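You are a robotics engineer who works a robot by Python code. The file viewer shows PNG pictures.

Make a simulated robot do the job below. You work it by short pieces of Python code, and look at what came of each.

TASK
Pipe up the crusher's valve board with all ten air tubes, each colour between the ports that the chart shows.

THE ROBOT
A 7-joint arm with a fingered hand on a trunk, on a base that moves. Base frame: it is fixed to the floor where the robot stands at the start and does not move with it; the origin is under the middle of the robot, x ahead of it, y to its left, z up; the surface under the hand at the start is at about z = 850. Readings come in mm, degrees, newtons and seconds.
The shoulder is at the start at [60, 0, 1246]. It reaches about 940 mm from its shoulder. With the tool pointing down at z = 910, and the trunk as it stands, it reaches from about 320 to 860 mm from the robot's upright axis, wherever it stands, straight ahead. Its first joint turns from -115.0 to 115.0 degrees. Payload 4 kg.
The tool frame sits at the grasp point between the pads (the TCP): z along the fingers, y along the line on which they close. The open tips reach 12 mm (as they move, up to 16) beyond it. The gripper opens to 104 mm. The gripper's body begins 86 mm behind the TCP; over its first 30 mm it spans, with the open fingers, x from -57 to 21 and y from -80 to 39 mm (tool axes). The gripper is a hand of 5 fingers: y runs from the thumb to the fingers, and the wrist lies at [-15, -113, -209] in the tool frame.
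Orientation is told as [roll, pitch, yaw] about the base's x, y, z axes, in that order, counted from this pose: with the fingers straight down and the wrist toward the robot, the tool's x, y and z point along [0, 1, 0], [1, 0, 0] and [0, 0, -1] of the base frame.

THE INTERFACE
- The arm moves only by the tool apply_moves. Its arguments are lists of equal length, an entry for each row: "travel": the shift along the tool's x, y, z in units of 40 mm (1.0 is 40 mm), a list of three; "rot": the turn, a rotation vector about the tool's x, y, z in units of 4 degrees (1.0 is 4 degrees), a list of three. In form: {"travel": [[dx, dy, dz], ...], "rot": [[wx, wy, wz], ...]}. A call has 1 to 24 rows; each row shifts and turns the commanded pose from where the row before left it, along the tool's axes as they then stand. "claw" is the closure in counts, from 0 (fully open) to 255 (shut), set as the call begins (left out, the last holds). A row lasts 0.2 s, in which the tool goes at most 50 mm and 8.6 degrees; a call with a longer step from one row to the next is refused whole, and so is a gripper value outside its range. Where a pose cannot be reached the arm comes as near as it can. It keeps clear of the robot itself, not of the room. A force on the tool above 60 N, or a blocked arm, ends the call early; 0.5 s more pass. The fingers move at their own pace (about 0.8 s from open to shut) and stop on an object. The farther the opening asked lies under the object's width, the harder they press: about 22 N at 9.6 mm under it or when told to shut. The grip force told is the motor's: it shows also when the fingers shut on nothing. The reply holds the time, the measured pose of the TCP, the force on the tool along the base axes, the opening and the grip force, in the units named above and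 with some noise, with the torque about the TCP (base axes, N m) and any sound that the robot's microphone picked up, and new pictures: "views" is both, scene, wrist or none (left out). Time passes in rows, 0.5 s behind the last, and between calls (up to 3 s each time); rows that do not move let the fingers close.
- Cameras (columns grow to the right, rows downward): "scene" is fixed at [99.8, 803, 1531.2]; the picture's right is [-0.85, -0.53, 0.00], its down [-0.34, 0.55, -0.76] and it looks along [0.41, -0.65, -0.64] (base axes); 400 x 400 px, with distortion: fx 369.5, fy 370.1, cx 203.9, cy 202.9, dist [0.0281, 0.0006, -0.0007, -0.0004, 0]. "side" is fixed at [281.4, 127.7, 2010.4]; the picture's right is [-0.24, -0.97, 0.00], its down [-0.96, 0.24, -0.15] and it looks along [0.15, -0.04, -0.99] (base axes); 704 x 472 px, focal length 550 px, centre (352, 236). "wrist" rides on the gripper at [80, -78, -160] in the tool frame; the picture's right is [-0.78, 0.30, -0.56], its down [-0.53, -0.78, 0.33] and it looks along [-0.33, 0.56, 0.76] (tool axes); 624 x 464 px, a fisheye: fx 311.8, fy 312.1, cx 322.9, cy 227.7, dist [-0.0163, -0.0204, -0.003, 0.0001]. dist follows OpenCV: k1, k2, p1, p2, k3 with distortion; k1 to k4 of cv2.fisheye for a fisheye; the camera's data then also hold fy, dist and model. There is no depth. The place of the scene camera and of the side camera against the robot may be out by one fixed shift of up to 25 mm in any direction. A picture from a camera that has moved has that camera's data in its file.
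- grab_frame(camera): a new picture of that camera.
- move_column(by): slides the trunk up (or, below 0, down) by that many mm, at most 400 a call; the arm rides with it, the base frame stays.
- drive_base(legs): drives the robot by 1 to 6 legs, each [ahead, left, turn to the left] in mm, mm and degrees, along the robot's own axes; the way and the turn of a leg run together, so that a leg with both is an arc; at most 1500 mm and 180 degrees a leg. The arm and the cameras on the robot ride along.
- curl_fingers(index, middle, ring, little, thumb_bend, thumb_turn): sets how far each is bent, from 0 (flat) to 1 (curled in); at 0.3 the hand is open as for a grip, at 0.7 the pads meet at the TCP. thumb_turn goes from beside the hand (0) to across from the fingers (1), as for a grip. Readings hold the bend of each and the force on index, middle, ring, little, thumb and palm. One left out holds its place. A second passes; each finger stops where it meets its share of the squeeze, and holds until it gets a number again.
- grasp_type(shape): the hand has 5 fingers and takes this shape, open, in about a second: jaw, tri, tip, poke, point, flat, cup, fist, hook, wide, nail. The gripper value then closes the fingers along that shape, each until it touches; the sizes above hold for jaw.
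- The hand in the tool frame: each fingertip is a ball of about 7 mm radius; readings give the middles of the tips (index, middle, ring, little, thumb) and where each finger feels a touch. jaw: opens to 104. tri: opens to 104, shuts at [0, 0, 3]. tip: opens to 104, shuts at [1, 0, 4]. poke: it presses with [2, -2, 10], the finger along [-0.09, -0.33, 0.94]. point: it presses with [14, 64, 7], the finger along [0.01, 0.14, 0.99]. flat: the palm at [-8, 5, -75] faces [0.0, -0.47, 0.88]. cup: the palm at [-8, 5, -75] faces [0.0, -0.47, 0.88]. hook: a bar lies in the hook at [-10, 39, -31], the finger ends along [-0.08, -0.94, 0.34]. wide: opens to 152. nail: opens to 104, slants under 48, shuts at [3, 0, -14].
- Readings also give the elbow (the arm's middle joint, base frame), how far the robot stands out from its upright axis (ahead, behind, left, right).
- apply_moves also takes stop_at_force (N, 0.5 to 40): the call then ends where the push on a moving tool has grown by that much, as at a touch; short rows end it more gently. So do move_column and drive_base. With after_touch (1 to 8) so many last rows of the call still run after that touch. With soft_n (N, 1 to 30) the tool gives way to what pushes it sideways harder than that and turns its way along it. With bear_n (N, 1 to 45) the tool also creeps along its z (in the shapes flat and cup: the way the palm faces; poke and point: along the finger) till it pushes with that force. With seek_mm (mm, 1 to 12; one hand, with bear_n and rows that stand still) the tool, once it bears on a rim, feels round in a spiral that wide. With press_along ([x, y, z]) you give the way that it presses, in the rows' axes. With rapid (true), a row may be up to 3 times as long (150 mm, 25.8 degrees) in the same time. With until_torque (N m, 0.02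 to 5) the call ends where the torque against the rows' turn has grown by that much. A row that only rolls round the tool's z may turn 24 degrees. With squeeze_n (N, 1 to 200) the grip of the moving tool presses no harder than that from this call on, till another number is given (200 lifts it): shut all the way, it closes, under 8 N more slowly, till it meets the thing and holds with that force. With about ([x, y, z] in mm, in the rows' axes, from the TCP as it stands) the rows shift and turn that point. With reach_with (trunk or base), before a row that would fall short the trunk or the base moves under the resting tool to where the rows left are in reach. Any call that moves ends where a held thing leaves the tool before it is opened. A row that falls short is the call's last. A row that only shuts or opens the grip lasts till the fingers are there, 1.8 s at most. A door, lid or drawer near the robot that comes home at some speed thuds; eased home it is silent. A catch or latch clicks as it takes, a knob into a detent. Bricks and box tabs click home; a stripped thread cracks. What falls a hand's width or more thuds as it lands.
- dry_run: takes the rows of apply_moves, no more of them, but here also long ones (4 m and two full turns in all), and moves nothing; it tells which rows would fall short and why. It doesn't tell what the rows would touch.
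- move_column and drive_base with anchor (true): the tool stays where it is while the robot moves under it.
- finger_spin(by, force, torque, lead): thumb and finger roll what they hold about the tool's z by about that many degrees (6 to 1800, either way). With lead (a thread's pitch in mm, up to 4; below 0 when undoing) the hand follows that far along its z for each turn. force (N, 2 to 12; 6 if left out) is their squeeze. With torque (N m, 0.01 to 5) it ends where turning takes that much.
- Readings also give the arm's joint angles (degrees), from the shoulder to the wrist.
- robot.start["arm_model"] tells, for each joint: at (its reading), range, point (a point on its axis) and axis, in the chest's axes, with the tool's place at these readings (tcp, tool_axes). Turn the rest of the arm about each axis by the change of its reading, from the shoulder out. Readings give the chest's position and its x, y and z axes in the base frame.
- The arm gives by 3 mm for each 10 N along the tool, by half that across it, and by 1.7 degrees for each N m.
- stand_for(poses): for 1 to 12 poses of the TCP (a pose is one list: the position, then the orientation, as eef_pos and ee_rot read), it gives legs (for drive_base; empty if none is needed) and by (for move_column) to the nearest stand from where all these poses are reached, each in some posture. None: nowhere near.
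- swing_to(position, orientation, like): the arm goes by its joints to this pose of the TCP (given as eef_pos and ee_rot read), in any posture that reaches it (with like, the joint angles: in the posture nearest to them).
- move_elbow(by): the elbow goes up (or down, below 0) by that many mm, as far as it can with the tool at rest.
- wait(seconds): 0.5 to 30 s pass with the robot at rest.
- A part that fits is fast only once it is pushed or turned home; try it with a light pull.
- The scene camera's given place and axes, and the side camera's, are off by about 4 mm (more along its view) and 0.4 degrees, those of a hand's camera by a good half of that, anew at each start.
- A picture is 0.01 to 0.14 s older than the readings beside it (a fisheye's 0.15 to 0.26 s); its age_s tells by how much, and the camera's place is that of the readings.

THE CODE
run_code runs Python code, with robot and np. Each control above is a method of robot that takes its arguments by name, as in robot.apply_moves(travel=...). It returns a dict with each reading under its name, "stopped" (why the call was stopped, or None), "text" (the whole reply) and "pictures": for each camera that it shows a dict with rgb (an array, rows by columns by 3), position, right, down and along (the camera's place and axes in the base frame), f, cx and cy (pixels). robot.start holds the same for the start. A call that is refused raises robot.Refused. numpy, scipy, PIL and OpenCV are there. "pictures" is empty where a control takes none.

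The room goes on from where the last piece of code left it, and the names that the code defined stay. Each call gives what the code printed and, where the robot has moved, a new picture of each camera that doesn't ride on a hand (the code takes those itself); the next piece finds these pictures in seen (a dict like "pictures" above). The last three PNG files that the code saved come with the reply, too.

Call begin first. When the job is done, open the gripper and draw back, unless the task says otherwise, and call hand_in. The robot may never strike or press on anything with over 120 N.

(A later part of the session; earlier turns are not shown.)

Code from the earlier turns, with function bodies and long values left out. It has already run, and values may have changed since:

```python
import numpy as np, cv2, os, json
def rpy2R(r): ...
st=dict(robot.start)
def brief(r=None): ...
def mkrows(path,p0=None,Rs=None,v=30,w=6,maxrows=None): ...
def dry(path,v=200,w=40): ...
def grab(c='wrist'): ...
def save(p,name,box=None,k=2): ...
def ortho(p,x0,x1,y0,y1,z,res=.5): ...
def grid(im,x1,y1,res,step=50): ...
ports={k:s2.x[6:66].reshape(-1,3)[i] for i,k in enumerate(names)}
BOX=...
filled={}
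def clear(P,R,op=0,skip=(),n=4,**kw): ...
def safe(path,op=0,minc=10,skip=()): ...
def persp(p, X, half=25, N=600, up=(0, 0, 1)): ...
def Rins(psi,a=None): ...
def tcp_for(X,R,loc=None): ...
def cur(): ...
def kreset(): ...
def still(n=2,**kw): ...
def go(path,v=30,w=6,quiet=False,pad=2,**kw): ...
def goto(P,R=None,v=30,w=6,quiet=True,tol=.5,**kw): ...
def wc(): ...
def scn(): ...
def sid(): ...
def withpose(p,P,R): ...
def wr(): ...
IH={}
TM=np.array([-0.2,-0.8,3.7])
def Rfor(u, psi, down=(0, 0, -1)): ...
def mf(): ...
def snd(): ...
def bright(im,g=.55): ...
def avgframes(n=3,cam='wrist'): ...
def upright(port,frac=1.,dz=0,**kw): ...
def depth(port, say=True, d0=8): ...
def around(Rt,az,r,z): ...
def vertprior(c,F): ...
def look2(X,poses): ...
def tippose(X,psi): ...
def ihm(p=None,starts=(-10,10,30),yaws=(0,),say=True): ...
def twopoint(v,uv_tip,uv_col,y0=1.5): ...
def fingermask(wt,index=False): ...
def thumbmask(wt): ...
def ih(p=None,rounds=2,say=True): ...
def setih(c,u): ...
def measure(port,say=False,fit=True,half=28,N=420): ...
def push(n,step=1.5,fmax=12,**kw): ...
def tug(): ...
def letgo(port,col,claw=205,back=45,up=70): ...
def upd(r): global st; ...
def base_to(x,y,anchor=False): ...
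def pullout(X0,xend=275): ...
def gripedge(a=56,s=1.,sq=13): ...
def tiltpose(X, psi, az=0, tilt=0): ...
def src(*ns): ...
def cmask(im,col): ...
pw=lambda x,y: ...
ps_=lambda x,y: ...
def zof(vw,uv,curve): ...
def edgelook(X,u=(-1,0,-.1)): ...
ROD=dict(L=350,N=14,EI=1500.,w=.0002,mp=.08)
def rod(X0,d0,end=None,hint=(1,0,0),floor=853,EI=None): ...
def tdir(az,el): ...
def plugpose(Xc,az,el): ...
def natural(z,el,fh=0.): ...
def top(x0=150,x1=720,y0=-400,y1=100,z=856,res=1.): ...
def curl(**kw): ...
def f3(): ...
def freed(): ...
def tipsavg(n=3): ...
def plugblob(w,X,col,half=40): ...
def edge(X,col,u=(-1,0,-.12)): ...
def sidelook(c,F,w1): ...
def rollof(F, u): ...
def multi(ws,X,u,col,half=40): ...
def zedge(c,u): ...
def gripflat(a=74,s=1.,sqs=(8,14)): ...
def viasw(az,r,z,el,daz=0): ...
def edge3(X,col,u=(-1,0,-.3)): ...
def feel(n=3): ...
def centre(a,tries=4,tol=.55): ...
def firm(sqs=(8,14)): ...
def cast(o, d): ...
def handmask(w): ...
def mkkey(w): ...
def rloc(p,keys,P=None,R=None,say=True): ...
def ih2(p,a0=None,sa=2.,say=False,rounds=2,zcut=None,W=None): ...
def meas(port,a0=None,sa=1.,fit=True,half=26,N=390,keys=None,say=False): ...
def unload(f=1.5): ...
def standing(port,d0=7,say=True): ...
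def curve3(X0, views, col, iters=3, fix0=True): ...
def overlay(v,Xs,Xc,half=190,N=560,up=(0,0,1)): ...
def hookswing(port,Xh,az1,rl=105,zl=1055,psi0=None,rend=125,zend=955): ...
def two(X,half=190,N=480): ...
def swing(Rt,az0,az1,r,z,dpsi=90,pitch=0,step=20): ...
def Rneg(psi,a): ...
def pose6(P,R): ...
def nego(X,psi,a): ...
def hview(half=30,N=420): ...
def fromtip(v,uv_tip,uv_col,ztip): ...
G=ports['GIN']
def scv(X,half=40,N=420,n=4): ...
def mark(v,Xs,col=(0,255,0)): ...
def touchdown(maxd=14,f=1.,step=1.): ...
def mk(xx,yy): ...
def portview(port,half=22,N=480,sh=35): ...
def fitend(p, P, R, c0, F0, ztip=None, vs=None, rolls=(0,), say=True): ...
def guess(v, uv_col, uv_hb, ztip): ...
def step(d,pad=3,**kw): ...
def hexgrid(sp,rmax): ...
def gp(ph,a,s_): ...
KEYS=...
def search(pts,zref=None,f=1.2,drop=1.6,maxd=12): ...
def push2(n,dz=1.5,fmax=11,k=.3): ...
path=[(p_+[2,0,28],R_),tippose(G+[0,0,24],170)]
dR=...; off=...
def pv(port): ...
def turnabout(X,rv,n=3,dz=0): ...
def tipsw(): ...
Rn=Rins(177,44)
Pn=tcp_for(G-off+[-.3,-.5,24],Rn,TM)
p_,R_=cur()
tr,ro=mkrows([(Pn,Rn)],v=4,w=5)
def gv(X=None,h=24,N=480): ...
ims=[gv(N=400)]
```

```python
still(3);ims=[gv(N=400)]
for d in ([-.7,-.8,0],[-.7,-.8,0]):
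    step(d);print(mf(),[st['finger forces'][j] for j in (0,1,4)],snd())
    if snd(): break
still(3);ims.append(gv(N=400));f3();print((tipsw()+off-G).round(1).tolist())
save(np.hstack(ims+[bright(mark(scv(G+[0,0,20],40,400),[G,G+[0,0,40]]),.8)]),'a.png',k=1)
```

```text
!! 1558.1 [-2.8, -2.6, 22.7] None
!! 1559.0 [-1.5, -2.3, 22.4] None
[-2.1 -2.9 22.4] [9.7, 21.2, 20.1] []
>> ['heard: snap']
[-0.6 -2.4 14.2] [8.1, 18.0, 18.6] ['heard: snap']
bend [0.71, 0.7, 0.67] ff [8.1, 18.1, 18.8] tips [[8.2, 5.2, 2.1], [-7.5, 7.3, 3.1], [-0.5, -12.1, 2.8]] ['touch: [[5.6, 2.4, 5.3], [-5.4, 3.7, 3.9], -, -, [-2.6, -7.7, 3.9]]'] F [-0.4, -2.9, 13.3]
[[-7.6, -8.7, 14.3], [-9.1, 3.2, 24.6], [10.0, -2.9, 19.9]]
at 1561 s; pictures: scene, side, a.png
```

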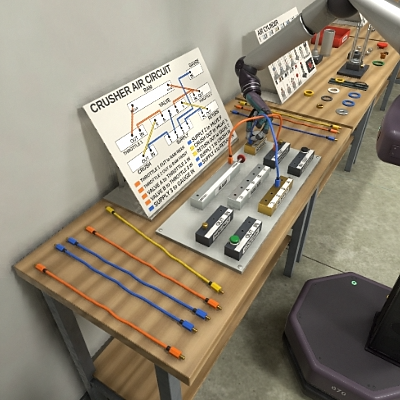

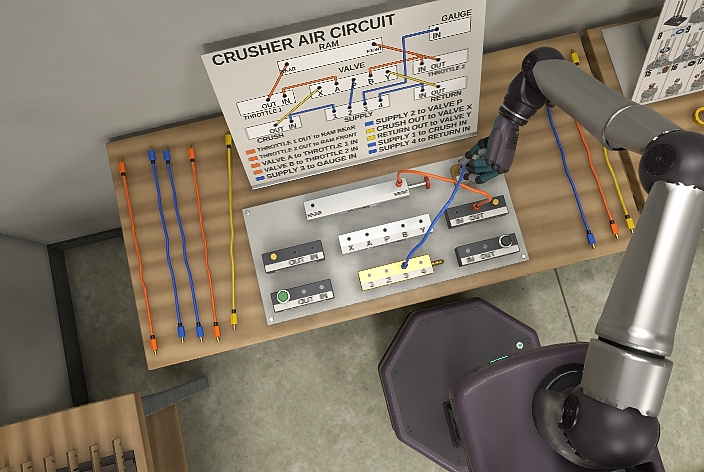

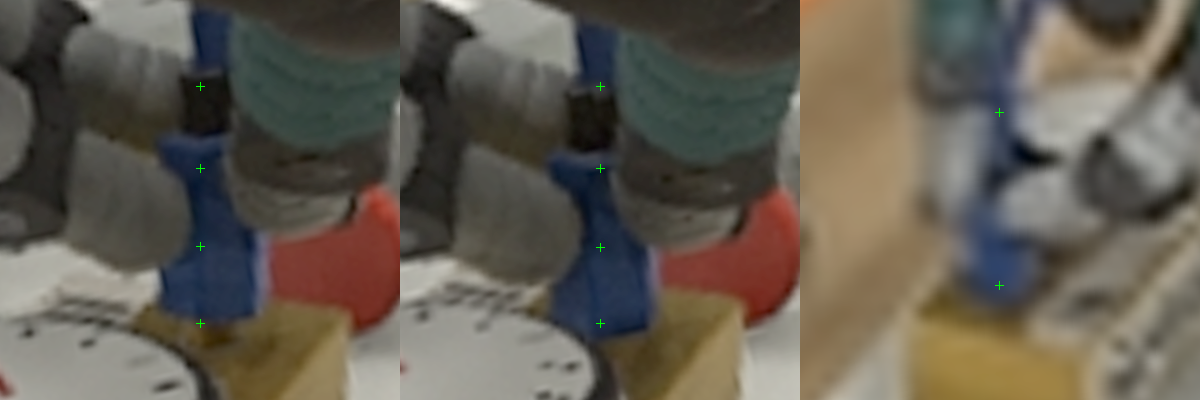

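```python
tug();still(3,claw=225);still(3,claw=205);f3();filled.add('GIN')
p_,R_=cur();path=[(p_+[0,-25,18],R_),(p_+[-5,-80,70],R_),(p_+[-40,-130,120],R_)]
if safe(path,op=10,minc=3,skip=('GIN',)): go(path,v=15,stop_at_force=4)
save(np.hstack([gv(N=400),bright(mark(scv(G+[0,0,20],40,400),[G,G+[0,0,40]]),.8)]),'a.png',k=1)
save(two([460,-80,930]),'b.png',k=1)
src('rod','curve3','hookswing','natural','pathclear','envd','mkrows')
```

```text
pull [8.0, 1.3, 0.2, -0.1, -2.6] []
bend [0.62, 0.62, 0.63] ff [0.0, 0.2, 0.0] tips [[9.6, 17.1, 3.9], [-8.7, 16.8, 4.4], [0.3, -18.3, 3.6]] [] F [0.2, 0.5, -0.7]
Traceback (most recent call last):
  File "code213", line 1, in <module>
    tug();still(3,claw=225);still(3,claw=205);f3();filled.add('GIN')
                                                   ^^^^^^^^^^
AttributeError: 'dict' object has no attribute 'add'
at 1567 s; pictures: scene, side
```

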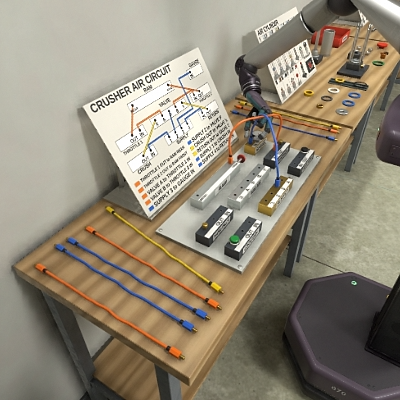

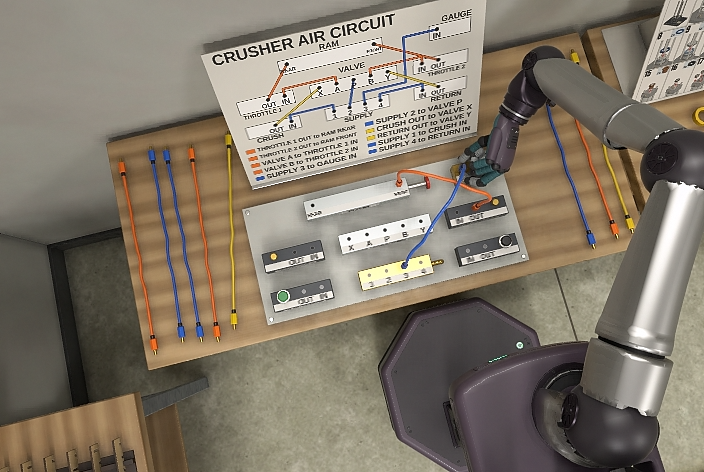

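```python
print(filled);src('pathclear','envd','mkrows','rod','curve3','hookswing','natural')
p_,R_=cur();path=[(p_+[0,-25,18],R_),(p_+[-5,-80,70],R_),(p_+[-40,-130,120],R_)]
if safe(path,op=10,minc=3): go(path,v=15,stop_at_force=4)
save(np.hstack([gv(N=400),bright(mark(scv(G+[0,0,20],40,400),[G,G+[0,0,40]]),.8)]),'a.png',k=1)
save(two([460,-80,930]),'b.png',k=1)
```

```text
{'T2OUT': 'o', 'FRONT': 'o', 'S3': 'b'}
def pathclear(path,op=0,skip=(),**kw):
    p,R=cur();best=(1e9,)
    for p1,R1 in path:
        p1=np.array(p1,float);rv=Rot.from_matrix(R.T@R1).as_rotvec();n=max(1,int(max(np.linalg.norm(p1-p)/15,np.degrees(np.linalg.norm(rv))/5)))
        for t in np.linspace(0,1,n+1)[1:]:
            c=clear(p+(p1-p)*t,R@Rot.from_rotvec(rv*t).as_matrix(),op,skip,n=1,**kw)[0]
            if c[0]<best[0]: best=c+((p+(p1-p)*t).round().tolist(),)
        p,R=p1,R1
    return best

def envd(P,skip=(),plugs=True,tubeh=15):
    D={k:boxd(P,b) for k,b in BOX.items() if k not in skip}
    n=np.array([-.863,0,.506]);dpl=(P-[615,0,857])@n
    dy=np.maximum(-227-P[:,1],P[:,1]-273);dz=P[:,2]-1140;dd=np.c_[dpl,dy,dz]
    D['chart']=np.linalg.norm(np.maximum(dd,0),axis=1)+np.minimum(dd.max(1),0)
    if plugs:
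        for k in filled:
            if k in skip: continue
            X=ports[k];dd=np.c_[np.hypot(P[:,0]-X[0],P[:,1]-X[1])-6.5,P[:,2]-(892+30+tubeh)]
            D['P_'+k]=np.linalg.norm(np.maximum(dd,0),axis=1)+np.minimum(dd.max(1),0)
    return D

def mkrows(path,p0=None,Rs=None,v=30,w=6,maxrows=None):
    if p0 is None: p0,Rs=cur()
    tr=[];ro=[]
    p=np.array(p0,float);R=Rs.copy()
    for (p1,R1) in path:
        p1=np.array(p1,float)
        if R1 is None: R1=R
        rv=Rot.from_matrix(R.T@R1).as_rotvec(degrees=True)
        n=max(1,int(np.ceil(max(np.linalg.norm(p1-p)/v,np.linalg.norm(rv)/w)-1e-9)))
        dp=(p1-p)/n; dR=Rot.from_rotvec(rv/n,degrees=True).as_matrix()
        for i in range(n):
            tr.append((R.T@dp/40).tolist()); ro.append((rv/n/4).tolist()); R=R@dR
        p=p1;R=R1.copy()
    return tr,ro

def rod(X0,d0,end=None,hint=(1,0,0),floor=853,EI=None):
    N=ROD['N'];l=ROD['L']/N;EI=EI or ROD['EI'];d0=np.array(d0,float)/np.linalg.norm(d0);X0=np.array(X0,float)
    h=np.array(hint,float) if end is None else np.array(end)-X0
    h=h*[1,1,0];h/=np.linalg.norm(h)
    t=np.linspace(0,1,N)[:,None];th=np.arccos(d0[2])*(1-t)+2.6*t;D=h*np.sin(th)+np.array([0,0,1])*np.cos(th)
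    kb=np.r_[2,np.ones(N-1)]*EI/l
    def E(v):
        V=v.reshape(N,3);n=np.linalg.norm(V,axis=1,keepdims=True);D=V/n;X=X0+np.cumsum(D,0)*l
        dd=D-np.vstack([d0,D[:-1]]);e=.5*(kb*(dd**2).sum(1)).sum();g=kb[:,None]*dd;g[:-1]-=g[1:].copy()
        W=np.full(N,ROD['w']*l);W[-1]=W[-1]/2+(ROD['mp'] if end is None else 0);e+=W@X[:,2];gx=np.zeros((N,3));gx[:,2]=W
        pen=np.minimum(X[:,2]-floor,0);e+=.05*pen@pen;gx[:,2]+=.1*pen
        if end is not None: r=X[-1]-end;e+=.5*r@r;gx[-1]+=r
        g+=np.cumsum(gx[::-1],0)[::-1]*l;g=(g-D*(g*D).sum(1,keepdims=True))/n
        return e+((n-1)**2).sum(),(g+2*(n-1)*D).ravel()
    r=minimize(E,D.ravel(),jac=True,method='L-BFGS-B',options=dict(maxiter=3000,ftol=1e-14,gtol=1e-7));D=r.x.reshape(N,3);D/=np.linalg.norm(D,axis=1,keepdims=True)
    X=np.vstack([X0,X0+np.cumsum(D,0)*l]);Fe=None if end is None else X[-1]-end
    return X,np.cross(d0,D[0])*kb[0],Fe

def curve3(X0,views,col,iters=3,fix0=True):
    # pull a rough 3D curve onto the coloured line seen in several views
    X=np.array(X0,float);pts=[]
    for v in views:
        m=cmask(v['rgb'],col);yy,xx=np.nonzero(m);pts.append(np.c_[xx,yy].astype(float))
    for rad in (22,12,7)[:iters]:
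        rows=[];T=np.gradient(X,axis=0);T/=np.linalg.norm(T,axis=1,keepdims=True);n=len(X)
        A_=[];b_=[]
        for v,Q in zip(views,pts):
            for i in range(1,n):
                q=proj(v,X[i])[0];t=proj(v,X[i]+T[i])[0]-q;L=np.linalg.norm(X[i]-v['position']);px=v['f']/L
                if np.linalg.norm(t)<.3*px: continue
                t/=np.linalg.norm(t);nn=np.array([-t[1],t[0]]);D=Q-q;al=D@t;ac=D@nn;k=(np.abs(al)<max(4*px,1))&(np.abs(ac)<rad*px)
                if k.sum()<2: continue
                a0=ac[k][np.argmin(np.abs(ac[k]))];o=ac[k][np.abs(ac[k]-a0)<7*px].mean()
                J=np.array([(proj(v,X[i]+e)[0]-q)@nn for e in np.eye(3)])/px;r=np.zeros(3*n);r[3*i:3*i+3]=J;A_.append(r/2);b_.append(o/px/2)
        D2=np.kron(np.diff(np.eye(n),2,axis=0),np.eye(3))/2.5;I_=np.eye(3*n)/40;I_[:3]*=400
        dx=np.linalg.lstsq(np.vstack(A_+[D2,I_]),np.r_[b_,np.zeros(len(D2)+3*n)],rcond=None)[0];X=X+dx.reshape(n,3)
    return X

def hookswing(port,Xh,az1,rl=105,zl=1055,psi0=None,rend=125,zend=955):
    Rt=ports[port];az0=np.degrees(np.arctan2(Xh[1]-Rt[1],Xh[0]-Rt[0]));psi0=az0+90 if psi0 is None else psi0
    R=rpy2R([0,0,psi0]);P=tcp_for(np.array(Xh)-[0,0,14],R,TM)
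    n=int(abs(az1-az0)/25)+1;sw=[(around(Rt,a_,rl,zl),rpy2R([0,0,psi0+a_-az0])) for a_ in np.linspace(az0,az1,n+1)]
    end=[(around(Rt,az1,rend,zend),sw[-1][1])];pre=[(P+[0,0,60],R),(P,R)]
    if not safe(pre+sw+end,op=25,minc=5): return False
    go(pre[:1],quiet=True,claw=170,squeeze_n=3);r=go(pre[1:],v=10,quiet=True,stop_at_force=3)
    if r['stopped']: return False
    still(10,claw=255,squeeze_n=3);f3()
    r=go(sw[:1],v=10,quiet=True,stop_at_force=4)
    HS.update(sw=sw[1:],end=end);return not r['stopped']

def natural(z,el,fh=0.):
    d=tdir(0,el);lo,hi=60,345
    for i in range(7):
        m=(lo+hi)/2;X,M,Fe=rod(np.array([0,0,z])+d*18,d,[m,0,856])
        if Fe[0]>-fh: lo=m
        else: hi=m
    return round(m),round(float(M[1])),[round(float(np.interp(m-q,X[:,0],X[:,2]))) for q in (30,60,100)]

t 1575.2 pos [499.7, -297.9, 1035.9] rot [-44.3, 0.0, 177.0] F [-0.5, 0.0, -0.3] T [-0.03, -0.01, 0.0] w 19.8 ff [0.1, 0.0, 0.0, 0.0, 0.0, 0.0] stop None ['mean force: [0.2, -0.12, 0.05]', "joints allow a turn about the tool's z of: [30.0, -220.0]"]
at 1575 s; pictures: scene, side, a.png, b.png
```

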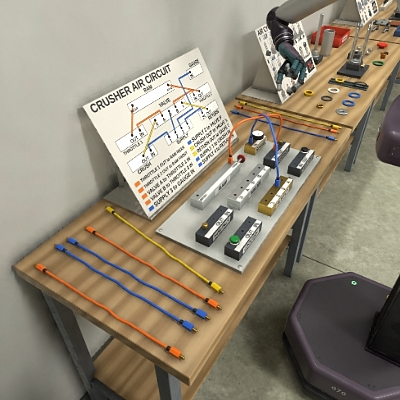

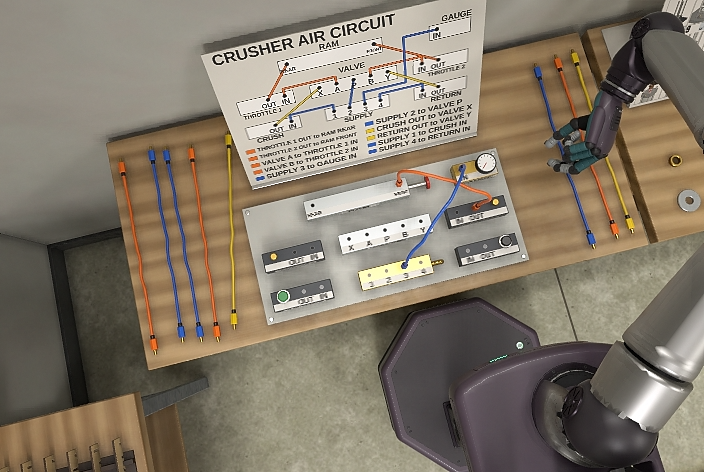

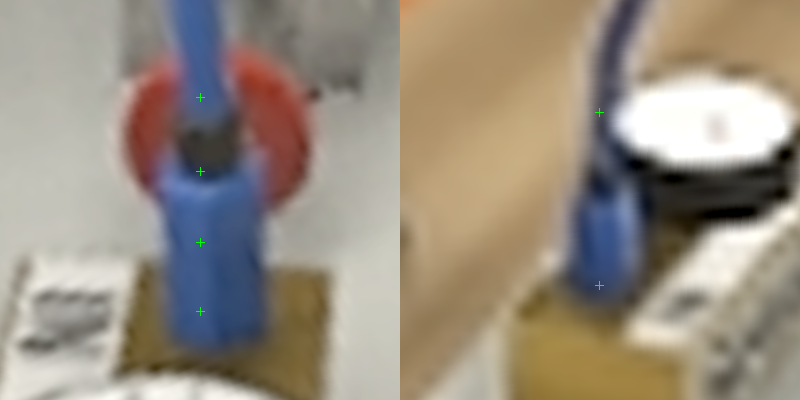

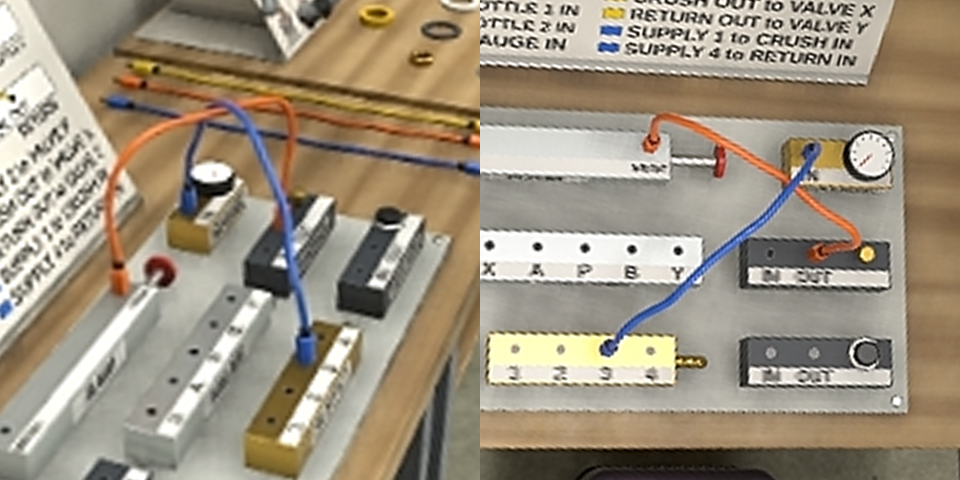

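```python
filled['GIN']='b';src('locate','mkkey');print(ROD,[ (K['w']['position'].round()) for K in KEYS],BOX.keys())
p_,R_=cur();path=[(np.array([440,-380,1090.]),rpy2R([-10,0,150])),(np.array([380,-430,1060.]),rpy2R([0,0,90]))]
if safe(path,op=10): go(path,quiet=True)
base_to(-140,-100,anchor=True)
brief();save(top(250,720,-560,-250),'a.png',k=1.5)
```

```text
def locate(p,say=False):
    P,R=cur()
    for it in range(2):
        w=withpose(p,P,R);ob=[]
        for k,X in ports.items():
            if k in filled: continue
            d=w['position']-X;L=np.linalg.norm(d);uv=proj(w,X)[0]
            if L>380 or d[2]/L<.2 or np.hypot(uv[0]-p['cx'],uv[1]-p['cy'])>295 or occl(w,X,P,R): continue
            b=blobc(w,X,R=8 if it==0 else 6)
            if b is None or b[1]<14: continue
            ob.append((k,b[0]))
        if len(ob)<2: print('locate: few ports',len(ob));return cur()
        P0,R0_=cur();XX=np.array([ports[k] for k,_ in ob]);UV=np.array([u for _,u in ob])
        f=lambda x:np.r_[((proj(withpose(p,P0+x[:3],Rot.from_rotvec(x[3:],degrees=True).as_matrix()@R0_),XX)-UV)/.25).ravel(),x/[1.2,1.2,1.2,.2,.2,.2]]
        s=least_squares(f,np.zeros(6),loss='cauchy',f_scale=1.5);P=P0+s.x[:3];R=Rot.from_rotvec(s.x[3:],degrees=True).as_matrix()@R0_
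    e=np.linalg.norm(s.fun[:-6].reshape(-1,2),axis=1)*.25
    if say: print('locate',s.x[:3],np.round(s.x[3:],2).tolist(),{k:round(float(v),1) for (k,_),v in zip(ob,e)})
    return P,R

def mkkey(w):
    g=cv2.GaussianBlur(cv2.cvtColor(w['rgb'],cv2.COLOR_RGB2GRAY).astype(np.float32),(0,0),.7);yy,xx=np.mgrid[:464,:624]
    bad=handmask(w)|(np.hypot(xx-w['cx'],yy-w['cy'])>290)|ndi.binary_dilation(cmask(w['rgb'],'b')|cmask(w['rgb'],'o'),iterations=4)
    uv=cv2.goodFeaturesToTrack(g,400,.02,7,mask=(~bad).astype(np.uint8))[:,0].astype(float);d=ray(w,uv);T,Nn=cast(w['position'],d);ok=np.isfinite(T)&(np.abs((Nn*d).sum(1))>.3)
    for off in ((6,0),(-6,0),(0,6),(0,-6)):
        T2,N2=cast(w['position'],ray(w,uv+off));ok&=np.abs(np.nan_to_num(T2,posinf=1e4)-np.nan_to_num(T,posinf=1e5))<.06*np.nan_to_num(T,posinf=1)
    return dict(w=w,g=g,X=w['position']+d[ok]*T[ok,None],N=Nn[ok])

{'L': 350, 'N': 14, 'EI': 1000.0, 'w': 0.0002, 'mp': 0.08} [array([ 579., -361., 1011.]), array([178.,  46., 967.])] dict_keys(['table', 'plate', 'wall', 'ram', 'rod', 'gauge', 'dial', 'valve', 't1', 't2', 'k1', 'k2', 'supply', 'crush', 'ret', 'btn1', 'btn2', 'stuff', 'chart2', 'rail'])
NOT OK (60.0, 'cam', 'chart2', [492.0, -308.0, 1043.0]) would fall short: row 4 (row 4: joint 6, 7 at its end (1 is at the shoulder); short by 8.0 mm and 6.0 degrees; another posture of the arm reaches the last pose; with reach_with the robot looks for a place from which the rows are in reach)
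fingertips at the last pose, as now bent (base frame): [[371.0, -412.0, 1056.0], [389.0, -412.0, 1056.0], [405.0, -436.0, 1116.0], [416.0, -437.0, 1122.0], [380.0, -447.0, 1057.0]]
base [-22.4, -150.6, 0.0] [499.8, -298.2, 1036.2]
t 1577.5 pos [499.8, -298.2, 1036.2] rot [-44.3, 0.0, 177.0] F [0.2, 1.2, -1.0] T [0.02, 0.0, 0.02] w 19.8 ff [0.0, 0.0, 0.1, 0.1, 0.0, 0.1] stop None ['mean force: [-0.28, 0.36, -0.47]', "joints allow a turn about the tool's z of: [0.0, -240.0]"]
at 1578 s; pictures: scene, side, a.png
```

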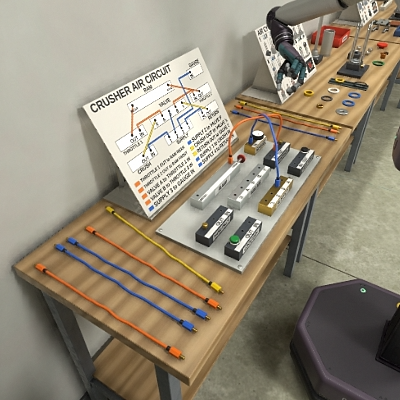

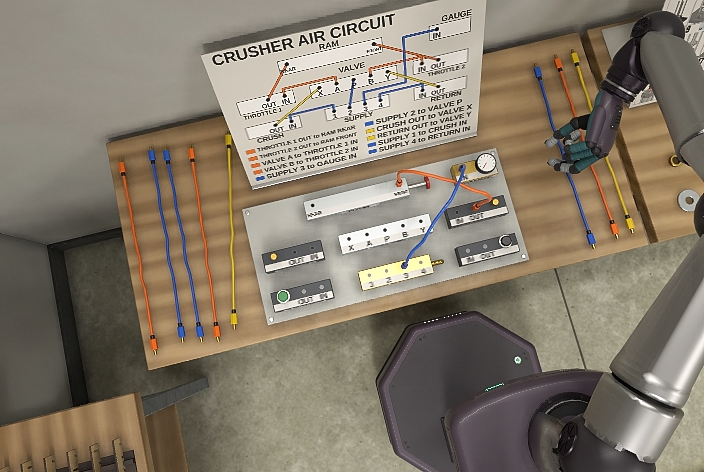

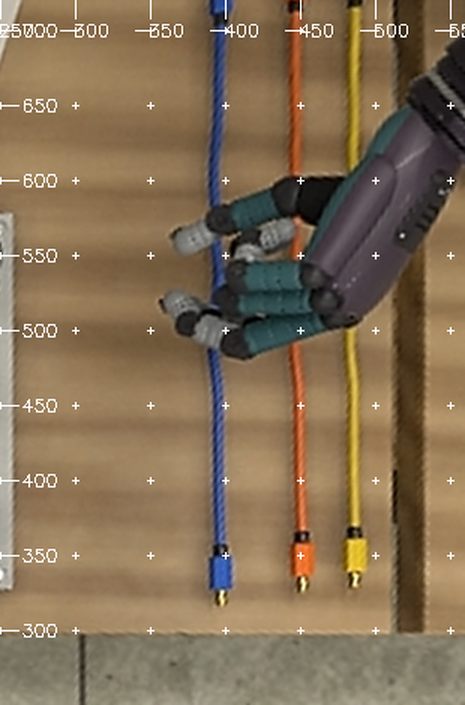

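```python
for path in ([(np.array([470,-330,1060.]),rpy2R([-40,0,140])),(np.array([430,-380,1060.]),rpy2R([-25,0,95])),(np.array([380,-430,1040.]),rpy2R([0,0,90]))],
             [(np.array([430,-330,1060.]),rpy2R([-44,0,120])),(np.array([400,-380,1060.]),rpy2R([-30,0,90])),(np.array([380,-430,1020.]),rpy2R([0,0,90]))]):
    if safe(path,op=10):
        go(path,quiet=True);base_to(-140,-100,anchor=True);break
brief();print(st['joint angles'],st['elbow'],st['chest position'])
```

```text
NOT OK (61.1, 'cam', 'chart2', [496.0, -303.0, 1040.0]) would fall short: row 4 (row 4: joint 6, 7 at its end (1 is at the shoulder); short by 47.0 mm and 16.0 degrees; another posture of the arm reaches the last pose; with reach_with the robot looks for a place from which the rows are in reach)
fingertips at the last pose, as now bent (base frame): [[371.0, -413.0, 1037.0], [389.0, -413.0, 1037.0], [405.0, -437.0, 1097.0], [416.0, -438.0, 1103.0], [380.0, -448.0, 1038.0]]
NOT OK (63.1, 'cam', 'chart2', [493.0, -301.0, 1038.0]) would fall short: row 4 (row 4: joint 6, 7 at its end (1 is at the shoulder); short by 31.0 mm and 14.0 degrees; another posture of the arm reaches the last pose; with reach_with the robot looks for a place from which the rows are in reach)
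fingertips at the last pose, as now bent (base frame): [[372.0, -413.0, 1017.0], [390.0, -413.0, 1017.0], [405.0, -437.0, 1077.0], [416.0, -438.0, 1083.0], [381.0, -448.0, 1018.0]]
t 1577.5 pos [499.8, -298.2, 1036.2] rot [-44.3, 0.0, 177.0] F [0.2, 1.2, -1.0] T [0.02, 0.0, 0.02] w 19.8 ff [0.0, 0.0, 0.1, 0.1, 0.0, 0.1] stop None ['mean force: [-0.28, 0.36, -0.47]', "joints allow a turn about the tool's z of: [0.0, -240.0]"]
[38.3, 71.4, 28.5, 49.3, -2.6, 113.2, 152.1] [297.2, -354.8, 1346.1] [-20.4, -152.1, 1235.2]
at 1578 s; pictures: scene, side
```

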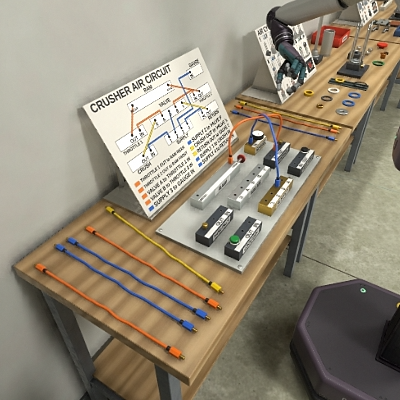

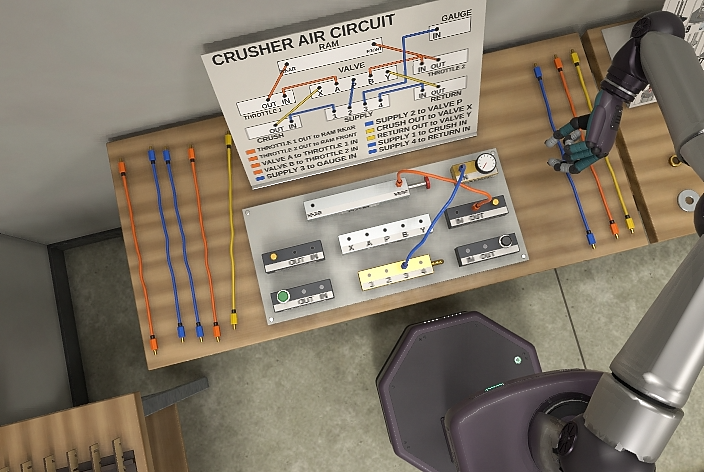

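```python
path=[(np.array([450,-330,1080.]),rpy2R([-44,0,130])),(np.array([400,-380,1100.]),rpy2R([-44,0,95]))]
if safe(path,op=10):
    go(path,quiet=True);base_to(-140,-100,anchor=True)
brief();print(st['joint angles'],st['elbow'],st['chest position']);print(robot.start['arm_model'])
print(dry([(np.array([380,-430,1000.]),rpy2R([0,0,90]))]));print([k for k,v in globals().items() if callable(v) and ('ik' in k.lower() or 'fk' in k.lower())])
```

```text
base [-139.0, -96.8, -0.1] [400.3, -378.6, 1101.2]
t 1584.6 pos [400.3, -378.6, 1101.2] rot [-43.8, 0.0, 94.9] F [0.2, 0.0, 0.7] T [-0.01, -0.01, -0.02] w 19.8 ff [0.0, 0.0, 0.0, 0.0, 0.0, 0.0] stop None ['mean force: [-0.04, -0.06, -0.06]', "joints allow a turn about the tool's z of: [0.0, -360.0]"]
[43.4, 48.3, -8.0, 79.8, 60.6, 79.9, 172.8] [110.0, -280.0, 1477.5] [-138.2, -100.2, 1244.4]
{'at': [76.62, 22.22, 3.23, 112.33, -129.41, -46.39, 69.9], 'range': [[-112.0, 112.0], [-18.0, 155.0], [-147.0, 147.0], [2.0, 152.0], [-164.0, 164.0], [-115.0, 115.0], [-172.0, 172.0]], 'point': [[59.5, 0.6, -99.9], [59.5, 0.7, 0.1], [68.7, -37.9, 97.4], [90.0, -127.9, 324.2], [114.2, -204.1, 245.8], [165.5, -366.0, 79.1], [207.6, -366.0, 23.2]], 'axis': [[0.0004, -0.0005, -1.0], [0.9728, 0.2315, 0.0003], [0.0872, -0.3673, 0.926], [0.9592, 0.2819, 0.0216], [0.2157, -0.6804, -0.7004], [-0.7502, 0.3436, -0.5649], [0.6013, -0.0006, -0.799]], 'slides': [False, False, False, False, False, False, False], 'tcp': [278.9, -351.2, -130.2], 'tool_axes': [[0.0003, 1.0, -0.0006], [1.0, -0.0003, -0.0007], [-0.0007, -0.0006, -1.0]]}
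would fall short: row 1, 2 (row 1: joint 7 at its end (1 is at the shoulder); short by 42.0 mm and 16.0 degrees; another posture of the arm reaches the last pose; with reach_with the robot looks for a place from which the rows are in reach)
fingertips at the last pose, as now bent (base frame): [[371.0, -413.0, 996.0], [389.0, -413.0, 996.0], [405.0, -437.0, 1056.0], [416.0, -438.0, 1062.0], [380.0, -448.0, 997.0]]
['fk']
at 1585 s; pictures: scene, side
```

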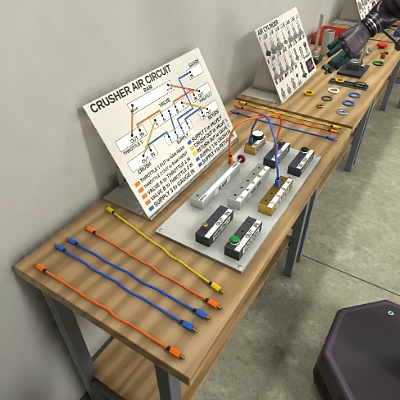

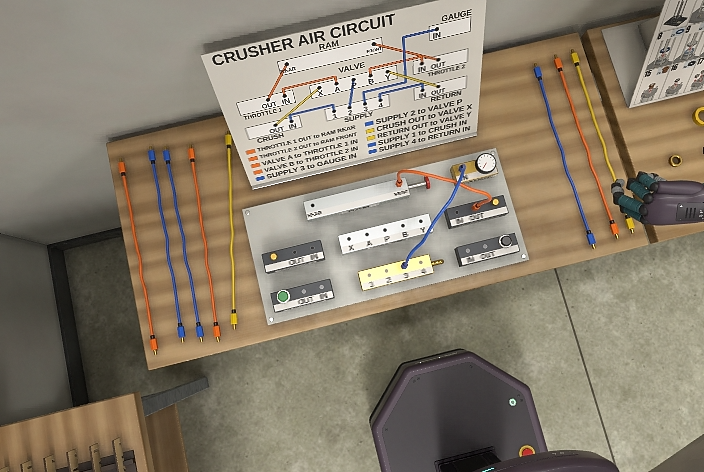

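```python
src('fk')
path=[(np.array([280,-380,1120.]),rpy2R([-44,0,90]))]
if safe(path,op=10): go(path,quiet=True)
q=list(st['joint angles']);print(q)
like=q[:4]+[q[4]-180,-q[5],q[6]-180]
try:
    upd(robot.swing_to(position=[280,-400,1120],orientation=[-10,0,90],like=like));kreset();brief();print(st['joint angles'],st['elbow'])
except robot.Refused as e: print('refused',e)
```

```text
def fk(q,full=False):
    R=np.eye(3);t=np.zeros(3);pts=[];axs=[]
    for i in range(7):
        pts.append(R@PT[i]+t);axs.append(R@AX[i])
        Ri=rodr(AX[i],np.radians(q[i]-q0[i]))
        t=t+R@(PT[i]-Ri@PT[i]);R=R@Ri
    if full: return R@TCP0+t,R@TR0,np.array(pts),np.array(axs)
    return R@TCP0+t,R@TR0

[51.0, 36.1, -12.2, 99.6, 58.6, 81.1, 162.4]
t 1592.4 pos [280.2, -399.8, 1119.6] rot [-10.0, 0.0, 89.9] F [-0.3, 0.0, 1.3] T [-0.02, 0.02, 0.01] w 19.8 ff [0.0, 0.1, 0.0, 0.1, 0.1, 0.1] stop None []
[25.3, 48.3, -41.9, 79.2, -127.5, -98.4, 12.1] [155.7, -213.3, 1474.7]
at 1592 s; pictures: scene, side
```

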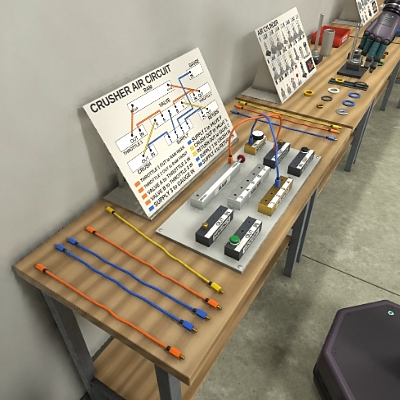

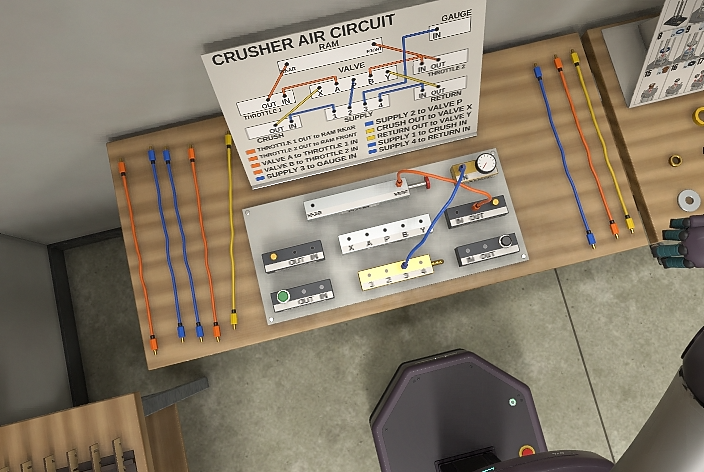

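```python
ims=pullout([348,-451])
if ims: save(bright(np.hstack(ims),.8),'a.png',k=1)
print(st['joint angles'])
```

```text
flat [ 347.1 -453.6  855.9] [-100.    -2.5   -0.1] 0.22
t 1600.4 pos [347.3, -453.6, 862.0] rot [0.3, 0.3, 90.1] F [0.0, -0.6, 0.5] T [-0.05, 0.03, -0.02] w 19.8 ff [0.0, 0.4, 0.1, 0.0, 0.1, 0.0] stop stopped in row 6: the force on the tool changed by as much as was asked; the commanded pose now lies on the row's line, as far along as the tool got ['touch: [-, [-12.8, 15.0, 12.4], -, -, -]', "joints allow a turn about the tool's z of: [310.0, -210.0]", "stopped in row 6: the force on the tool changed by as much as was asked; the commanded pose now lies on the row's line, as far along as the tool got"]
pinch z 858.4 w 7.4 gf 3.1 ff [2.2, 1.5, 0.0, 0.0, 3.3, 0.0] tips [9.4, 11.3, 5.2] [-0.2, -12.8, 3.5] ['touch: [[9.2, 6.1, 6.3], [-8.3, 6.4, 7.5], -, -, [0.3, -8.3, 5.7]]'] F [-0.7, 0.0, 1.9]
w 2.3 gf 3.0 ff [0.0, 0.7, 0.0, 0.0, 0.5, 0.1] tips [8.1, 7.5, 4.3] [1.2, -7.1, 1.5] ['touch: [-, [-8.6, 2.0, 6.5], -, -, [-2.1, -4.8, 9.7]]'] F [-1.5, 0.6, 0.7]
far off [ 302.4 -457.8  887.4] [ 315.1 -460.8  888. ]
t 1612.7 pos [302.4, -457.8, 887.4] rot [25.9, 0.1, 89.6] F [1.3, 0.0, 1.3] T [0.0, 0.02, -0.03] w 21.3 ff [0.0, 0.0, 0.0, 0.0, 0.1, 0.0] stop None ['out of reach, approached as far as the arm can: row 6 (row 6: joint 6 at its end (1 is at the shoulder); short by 6.0 mm and 5.0 degrees)', "joints allow a turn about the tool's z of: [150.0, 0.0]"]
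edge [ 277.  -455.   850.6] [-99.4   2.7 -10.6] 0.19
[41.5, 99.7, -28.3, 10.3, -140.4, -114.1, 52.8]
at 1613 s; pictures: scene, side, a.png
```

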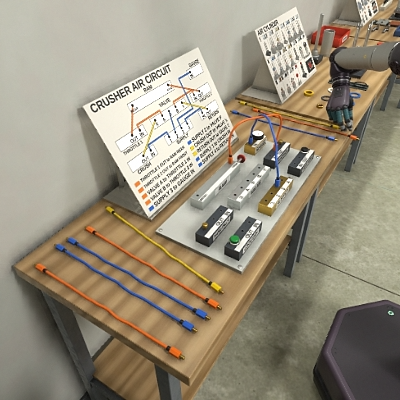

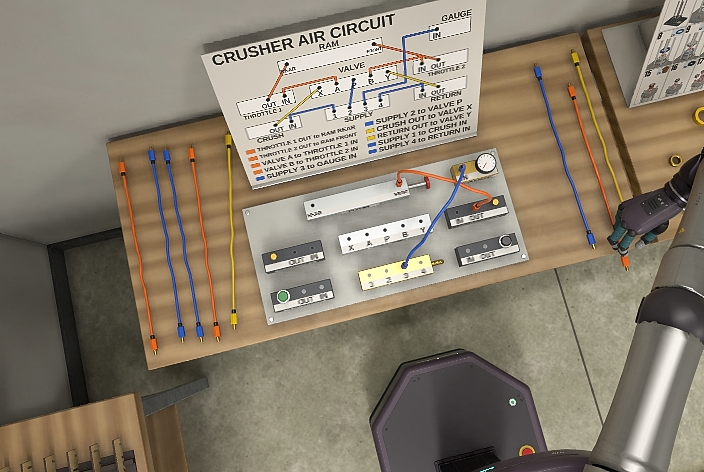

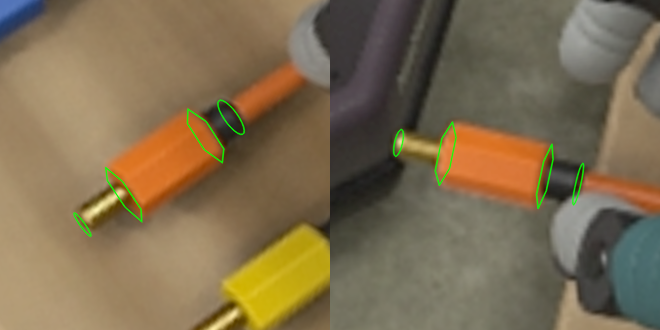

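```python
goto(np.array([290,-455,920.]),rpy2R([0,0,88]),v=15)
base_to(-90,-170,anchor=True)
ims=edge3([277,-455],'o',u=(-1,0,-.15))
if ims: save(np.hstack(ims),'a.png',k=1)
print(IH['ec'],IH['eF'][:,0],st['joint angles'])
```

```text
base [-87.5, -175.5, 0.1] [290.3, -455.4, 919.9]
multi [ 275.9 -456.6  852.9] u [-99.6   2.6  -8.8] px [0.9 0.9] rolls [4. 5.] e [0.2, 0.32]
z 851.2 [[275.8, -456.5, 851.2], [278.6, -458.3, 851.2], [277.2, -456.0, 851.2]]
[ 276.8 -456.2  851.2] [-0.  -1.   0.1] [34.0, 68.6, -25.0, 81.3, -131.4, -75.0, 10.6]
at 1625 s; pictures: scene, side, a.png
```

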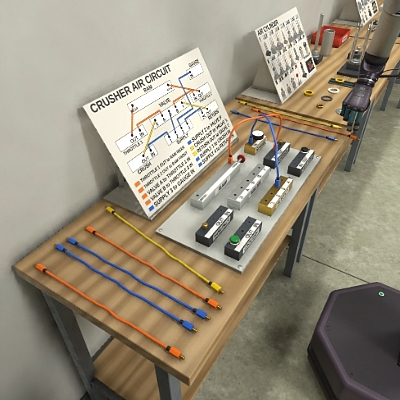

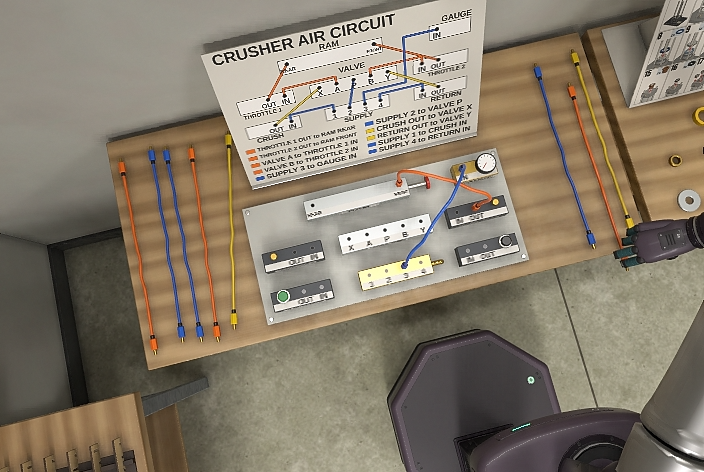

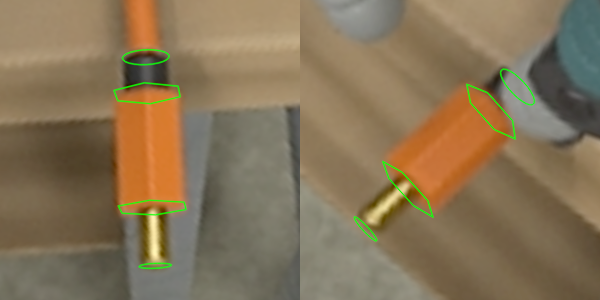

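```python
for psi in (60,68,76):
    for a in (62,70):
        R_=Rins(psi,a);print(psi,a,clear(tcp_for(ports['T2IN']+[0,0,16],R_,TM),R_,op=2,n=3))
ims=gripflat(70,2.,sqs=(8,13))
if ims: save(bright(np.hstack(ims),.8),'a.png',k=1)
```

```text
60 62 [(1.3, 'index', 't2'), (9.1, 'thumb', 't2'), (13.3, 'thumb', 'P_T2OUT')]
60 70 [(0.9, 'index', 't2'), (9.0, 'thumb', 't2'), (11.7, 'index', 'valve')]
68 62 [(1.3, 'index', 't2'), (9.1, 'thumb', 't2'), (12.0, 'thumb', 'P_T2OUT')]
68 70 [(0.9, 'index', 't2'), (9.0, 'thumb', 't2'), (12.0, 'thumb', 'P_T2OUT')]
76 62 [(1.3, 'index', 't2'), (9.1, 'thumb', 't2'), (10.9, 'thumb', 'P_T2OUT')]
76 70 [(0.9, 'index', 't2'), (9.0, 'thumb', 't2'), (11.0, 'thumb', 'P_T2OUT')]
[(3.2, 'mid', 'table'), (15.1, 'thumb', 'table')] [14.9  4.6 88.1]
inhand a 63.0 yaw 3.4 s 1.4 c [ 1.  -0.7  4.4] tip [20.4  0.5 14.3] e 0.32
bend [0.66, 0.67, 0.65] ff [1.6, 1.6, 2.9] tips [[8.0, 12.5, 4.1], [-8.4, 10.8, 4.6], [-0.5, -13.4, 3.4]] ['touch: [[6.7, 7.3, 6.5], [-7.6, 6.0, 2.1], -, -, [-0.9, -7.5, 4.1]]'] F [0.9, -0.6, -0.6]
inhand a 58.5 yaw 2.7 s 1.6 c [ 1.2 -0.8  4.5] tip [19.7  0.2 15.9] e 0.37
bend [0.67, 0.68, 0.66] ff [3.6, 3.0, 6.1] tips [[8.1, 10.9, 4.4], [-8.4, 10.8, 4.6], [-0.5, -13.4, 3.4]] ['touch: [[6.9, 7.5, 5.7], [-7.5, 6.2, 2.3], -, -, [0.2, -7.2, 4.1]]'] F [0.9, 0.1, -0.5]
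inhand a 58.9 yaw 2.4 s 1.8 c [ 1.2 -0.7  4.8] tip [19.9  0.2 16.1] e 0.39
bend [0.68, 0.68, 0.66] ff [5.4, 5.9, 10.2] tips [[9.0, 10.1, 4.2], [-8.7, 10.4, 4.7], [-0.8, -11.9, 2.7]] ['touch: [[6.5, 5.7, 6.0], [-8.2, 6.2, 1.0], -, -, [-0.5, -7.4, 3.2]]'] F [0.5, -0.3, -0.3]
inhand a 56.9 yaw 1.0 s 1.8 c [ 1.2 -0.9  4.9] tip [19.5 -0.6 16.8] e 0.37
at 1635 s; pictures: scene, side, a.png
```

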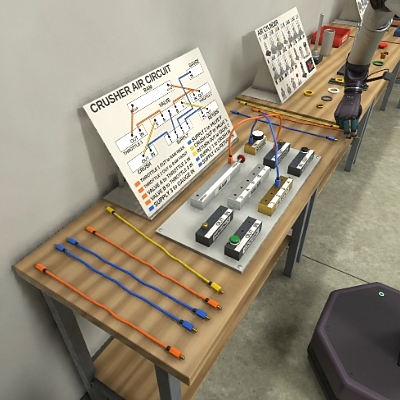

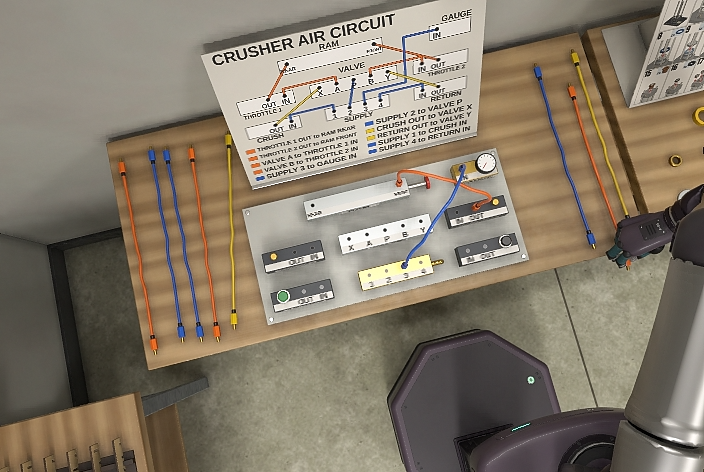

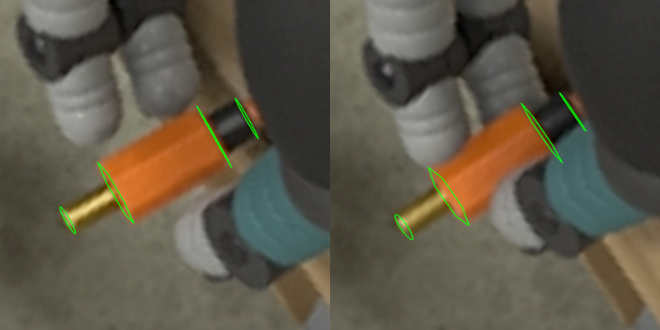

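```python
def pp(Xc,h,az=0,t=0):
    # plug centre at Xc, hand from azimuth h, tube exit tilted t degrees from upright toward azimuth az
    R=Rfor(IH['u'],h-90,-tdir(az,90-t));return (np.array(Xc,float)-R@IH['c'],R)
def chk(): print('ff',[st['finger forces'][i] for i in (0,1,4)],'tips',[st['fingertips'][i] for i in (0,1,4)],'F',mf(),'q',np.round(st['joint angles']).tolist())
setih(IH['c'],[np.sin(np.radians(63)),.02,np.cos(np.radians(63))])
path=[pp([288,-456,910],180,0,80),pp([330,-456,1020],180,0,80),pp([320,-456,1130],180,0,75),pp([290,-440,1215],180,0,70)]
if safe(path,op=2,minc=5):
    go(path[:2],v=14,w=4,quiet=True,stop_at_force=3);chk();go(path[2:],v=14,w=4,quiet=True);chk()
save(np.hstack([bright(ih(),.8),bright(persp(scn(),[350,-440,1050],260,400)['rgb'],.9)]),'a.png',k=1)
```

```text
ff [3.5, 4.5, 7.6] tips [[9.0, 10.3, 2.8], [-8.7, 10.4, 4.7], [-0.8, -11.9, 2.7]] F [ 0.2 -0.1 -0.5] q [26.0, 64.0, -32.0, 65.0, -141.0, -99.0, 35.0]
!! 1645.9 [-0.3, 0.4, 0.8] stopped in row 17: the held thing left the tool; the commanded pose is now the measured one
t 1645.9 pos [291.7, -438.5, 1218.5] rot [7.3, 0.0, 91.1] F [-0.3, 0.4, 0.8] T [0.01, -0.04, 0.0] w 0.3 ff [0.0, 0.1, 0.1, 0.0, 0.0, 0.0] stop stopped in row 17: the held thing left the tool; the commanded pose is now the measured one ['mean force: [-0.37, 0.48, -0.22]', "joints allow a turn about the tool's z of: [170.0, -30.0]", 'stopped in row 17: the held thing left the tool; the commanded pose is now the measured one']
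ff [0.0, 0.1, 0.0] tips [[8.5, 5.8, 4.1], [-9.4, 3.8, 3.7], [-0.2, -5.5, 2.6]] F [-0.4  0.5 -0.2] q [24.0, 37.0, -36.0, 75.0, -146.0, -110.0, 32.0]
inhand a 19.0 yaw 32.3 s -3.3 c [-1.  -3.3  1.5] tip [ 5.   8.3 18.9] e 0.55
at 1647 s; pictures: scene, side, a.png
```

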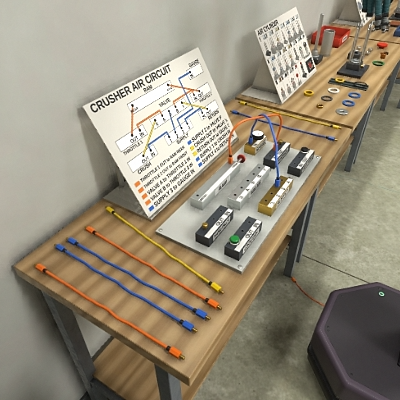

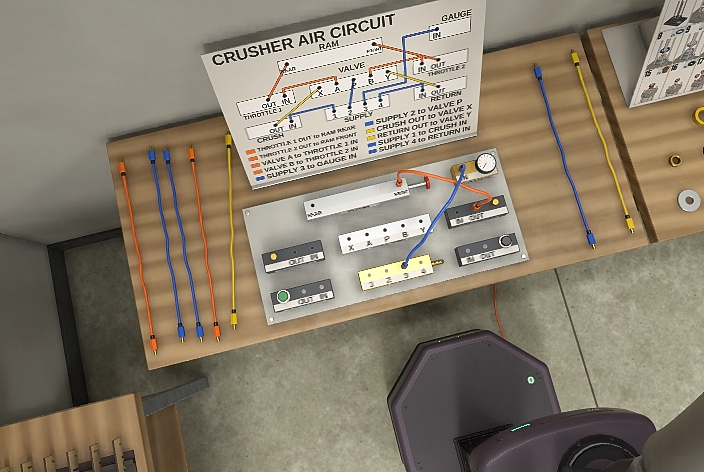

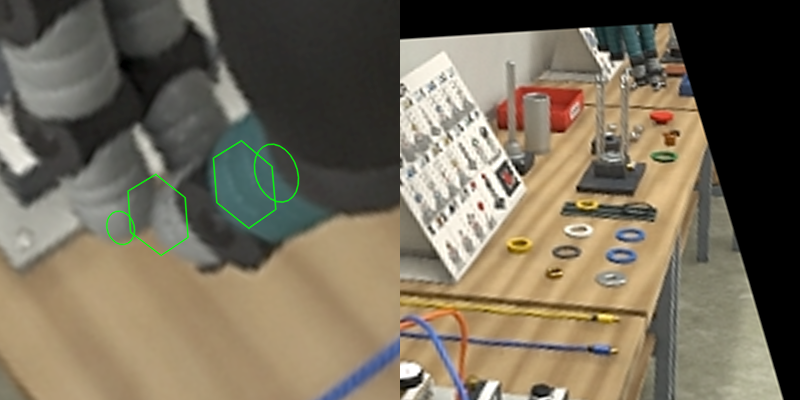

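```python
IH['held']=False;still(3,claw=190);brief()
save(bright(grid(ortho(sid(),-200,600,-750,-50,5,1.),600,-50,1.),.7),'a.png',k=1)
s=scn();save(bright(persp(s,[300,-380,0],350,500)['rgb'],.6),'b.png',k=1)
save(bright(grab()['rgb'],.7),'c.png',k=1.3)
```

```text
t 1648.3 pos [291.8, -438.5, 1218.4] rot [7.3, 0.0, 91.1] F [-0.2, 0.2, 0.5] T [0.03, 0.02, 0.01] w 25.7 ff [0.0, 0.1, 0.0, 0.0, 0.0, 0.0] stop None ['mean force: [0.25, 0.17, -0.11]', "joints allow a turn about the tool's z of: [170.0, -30.0]"]
at 1648 s; pictures: scene, side, a.png, b.png, c.png
```

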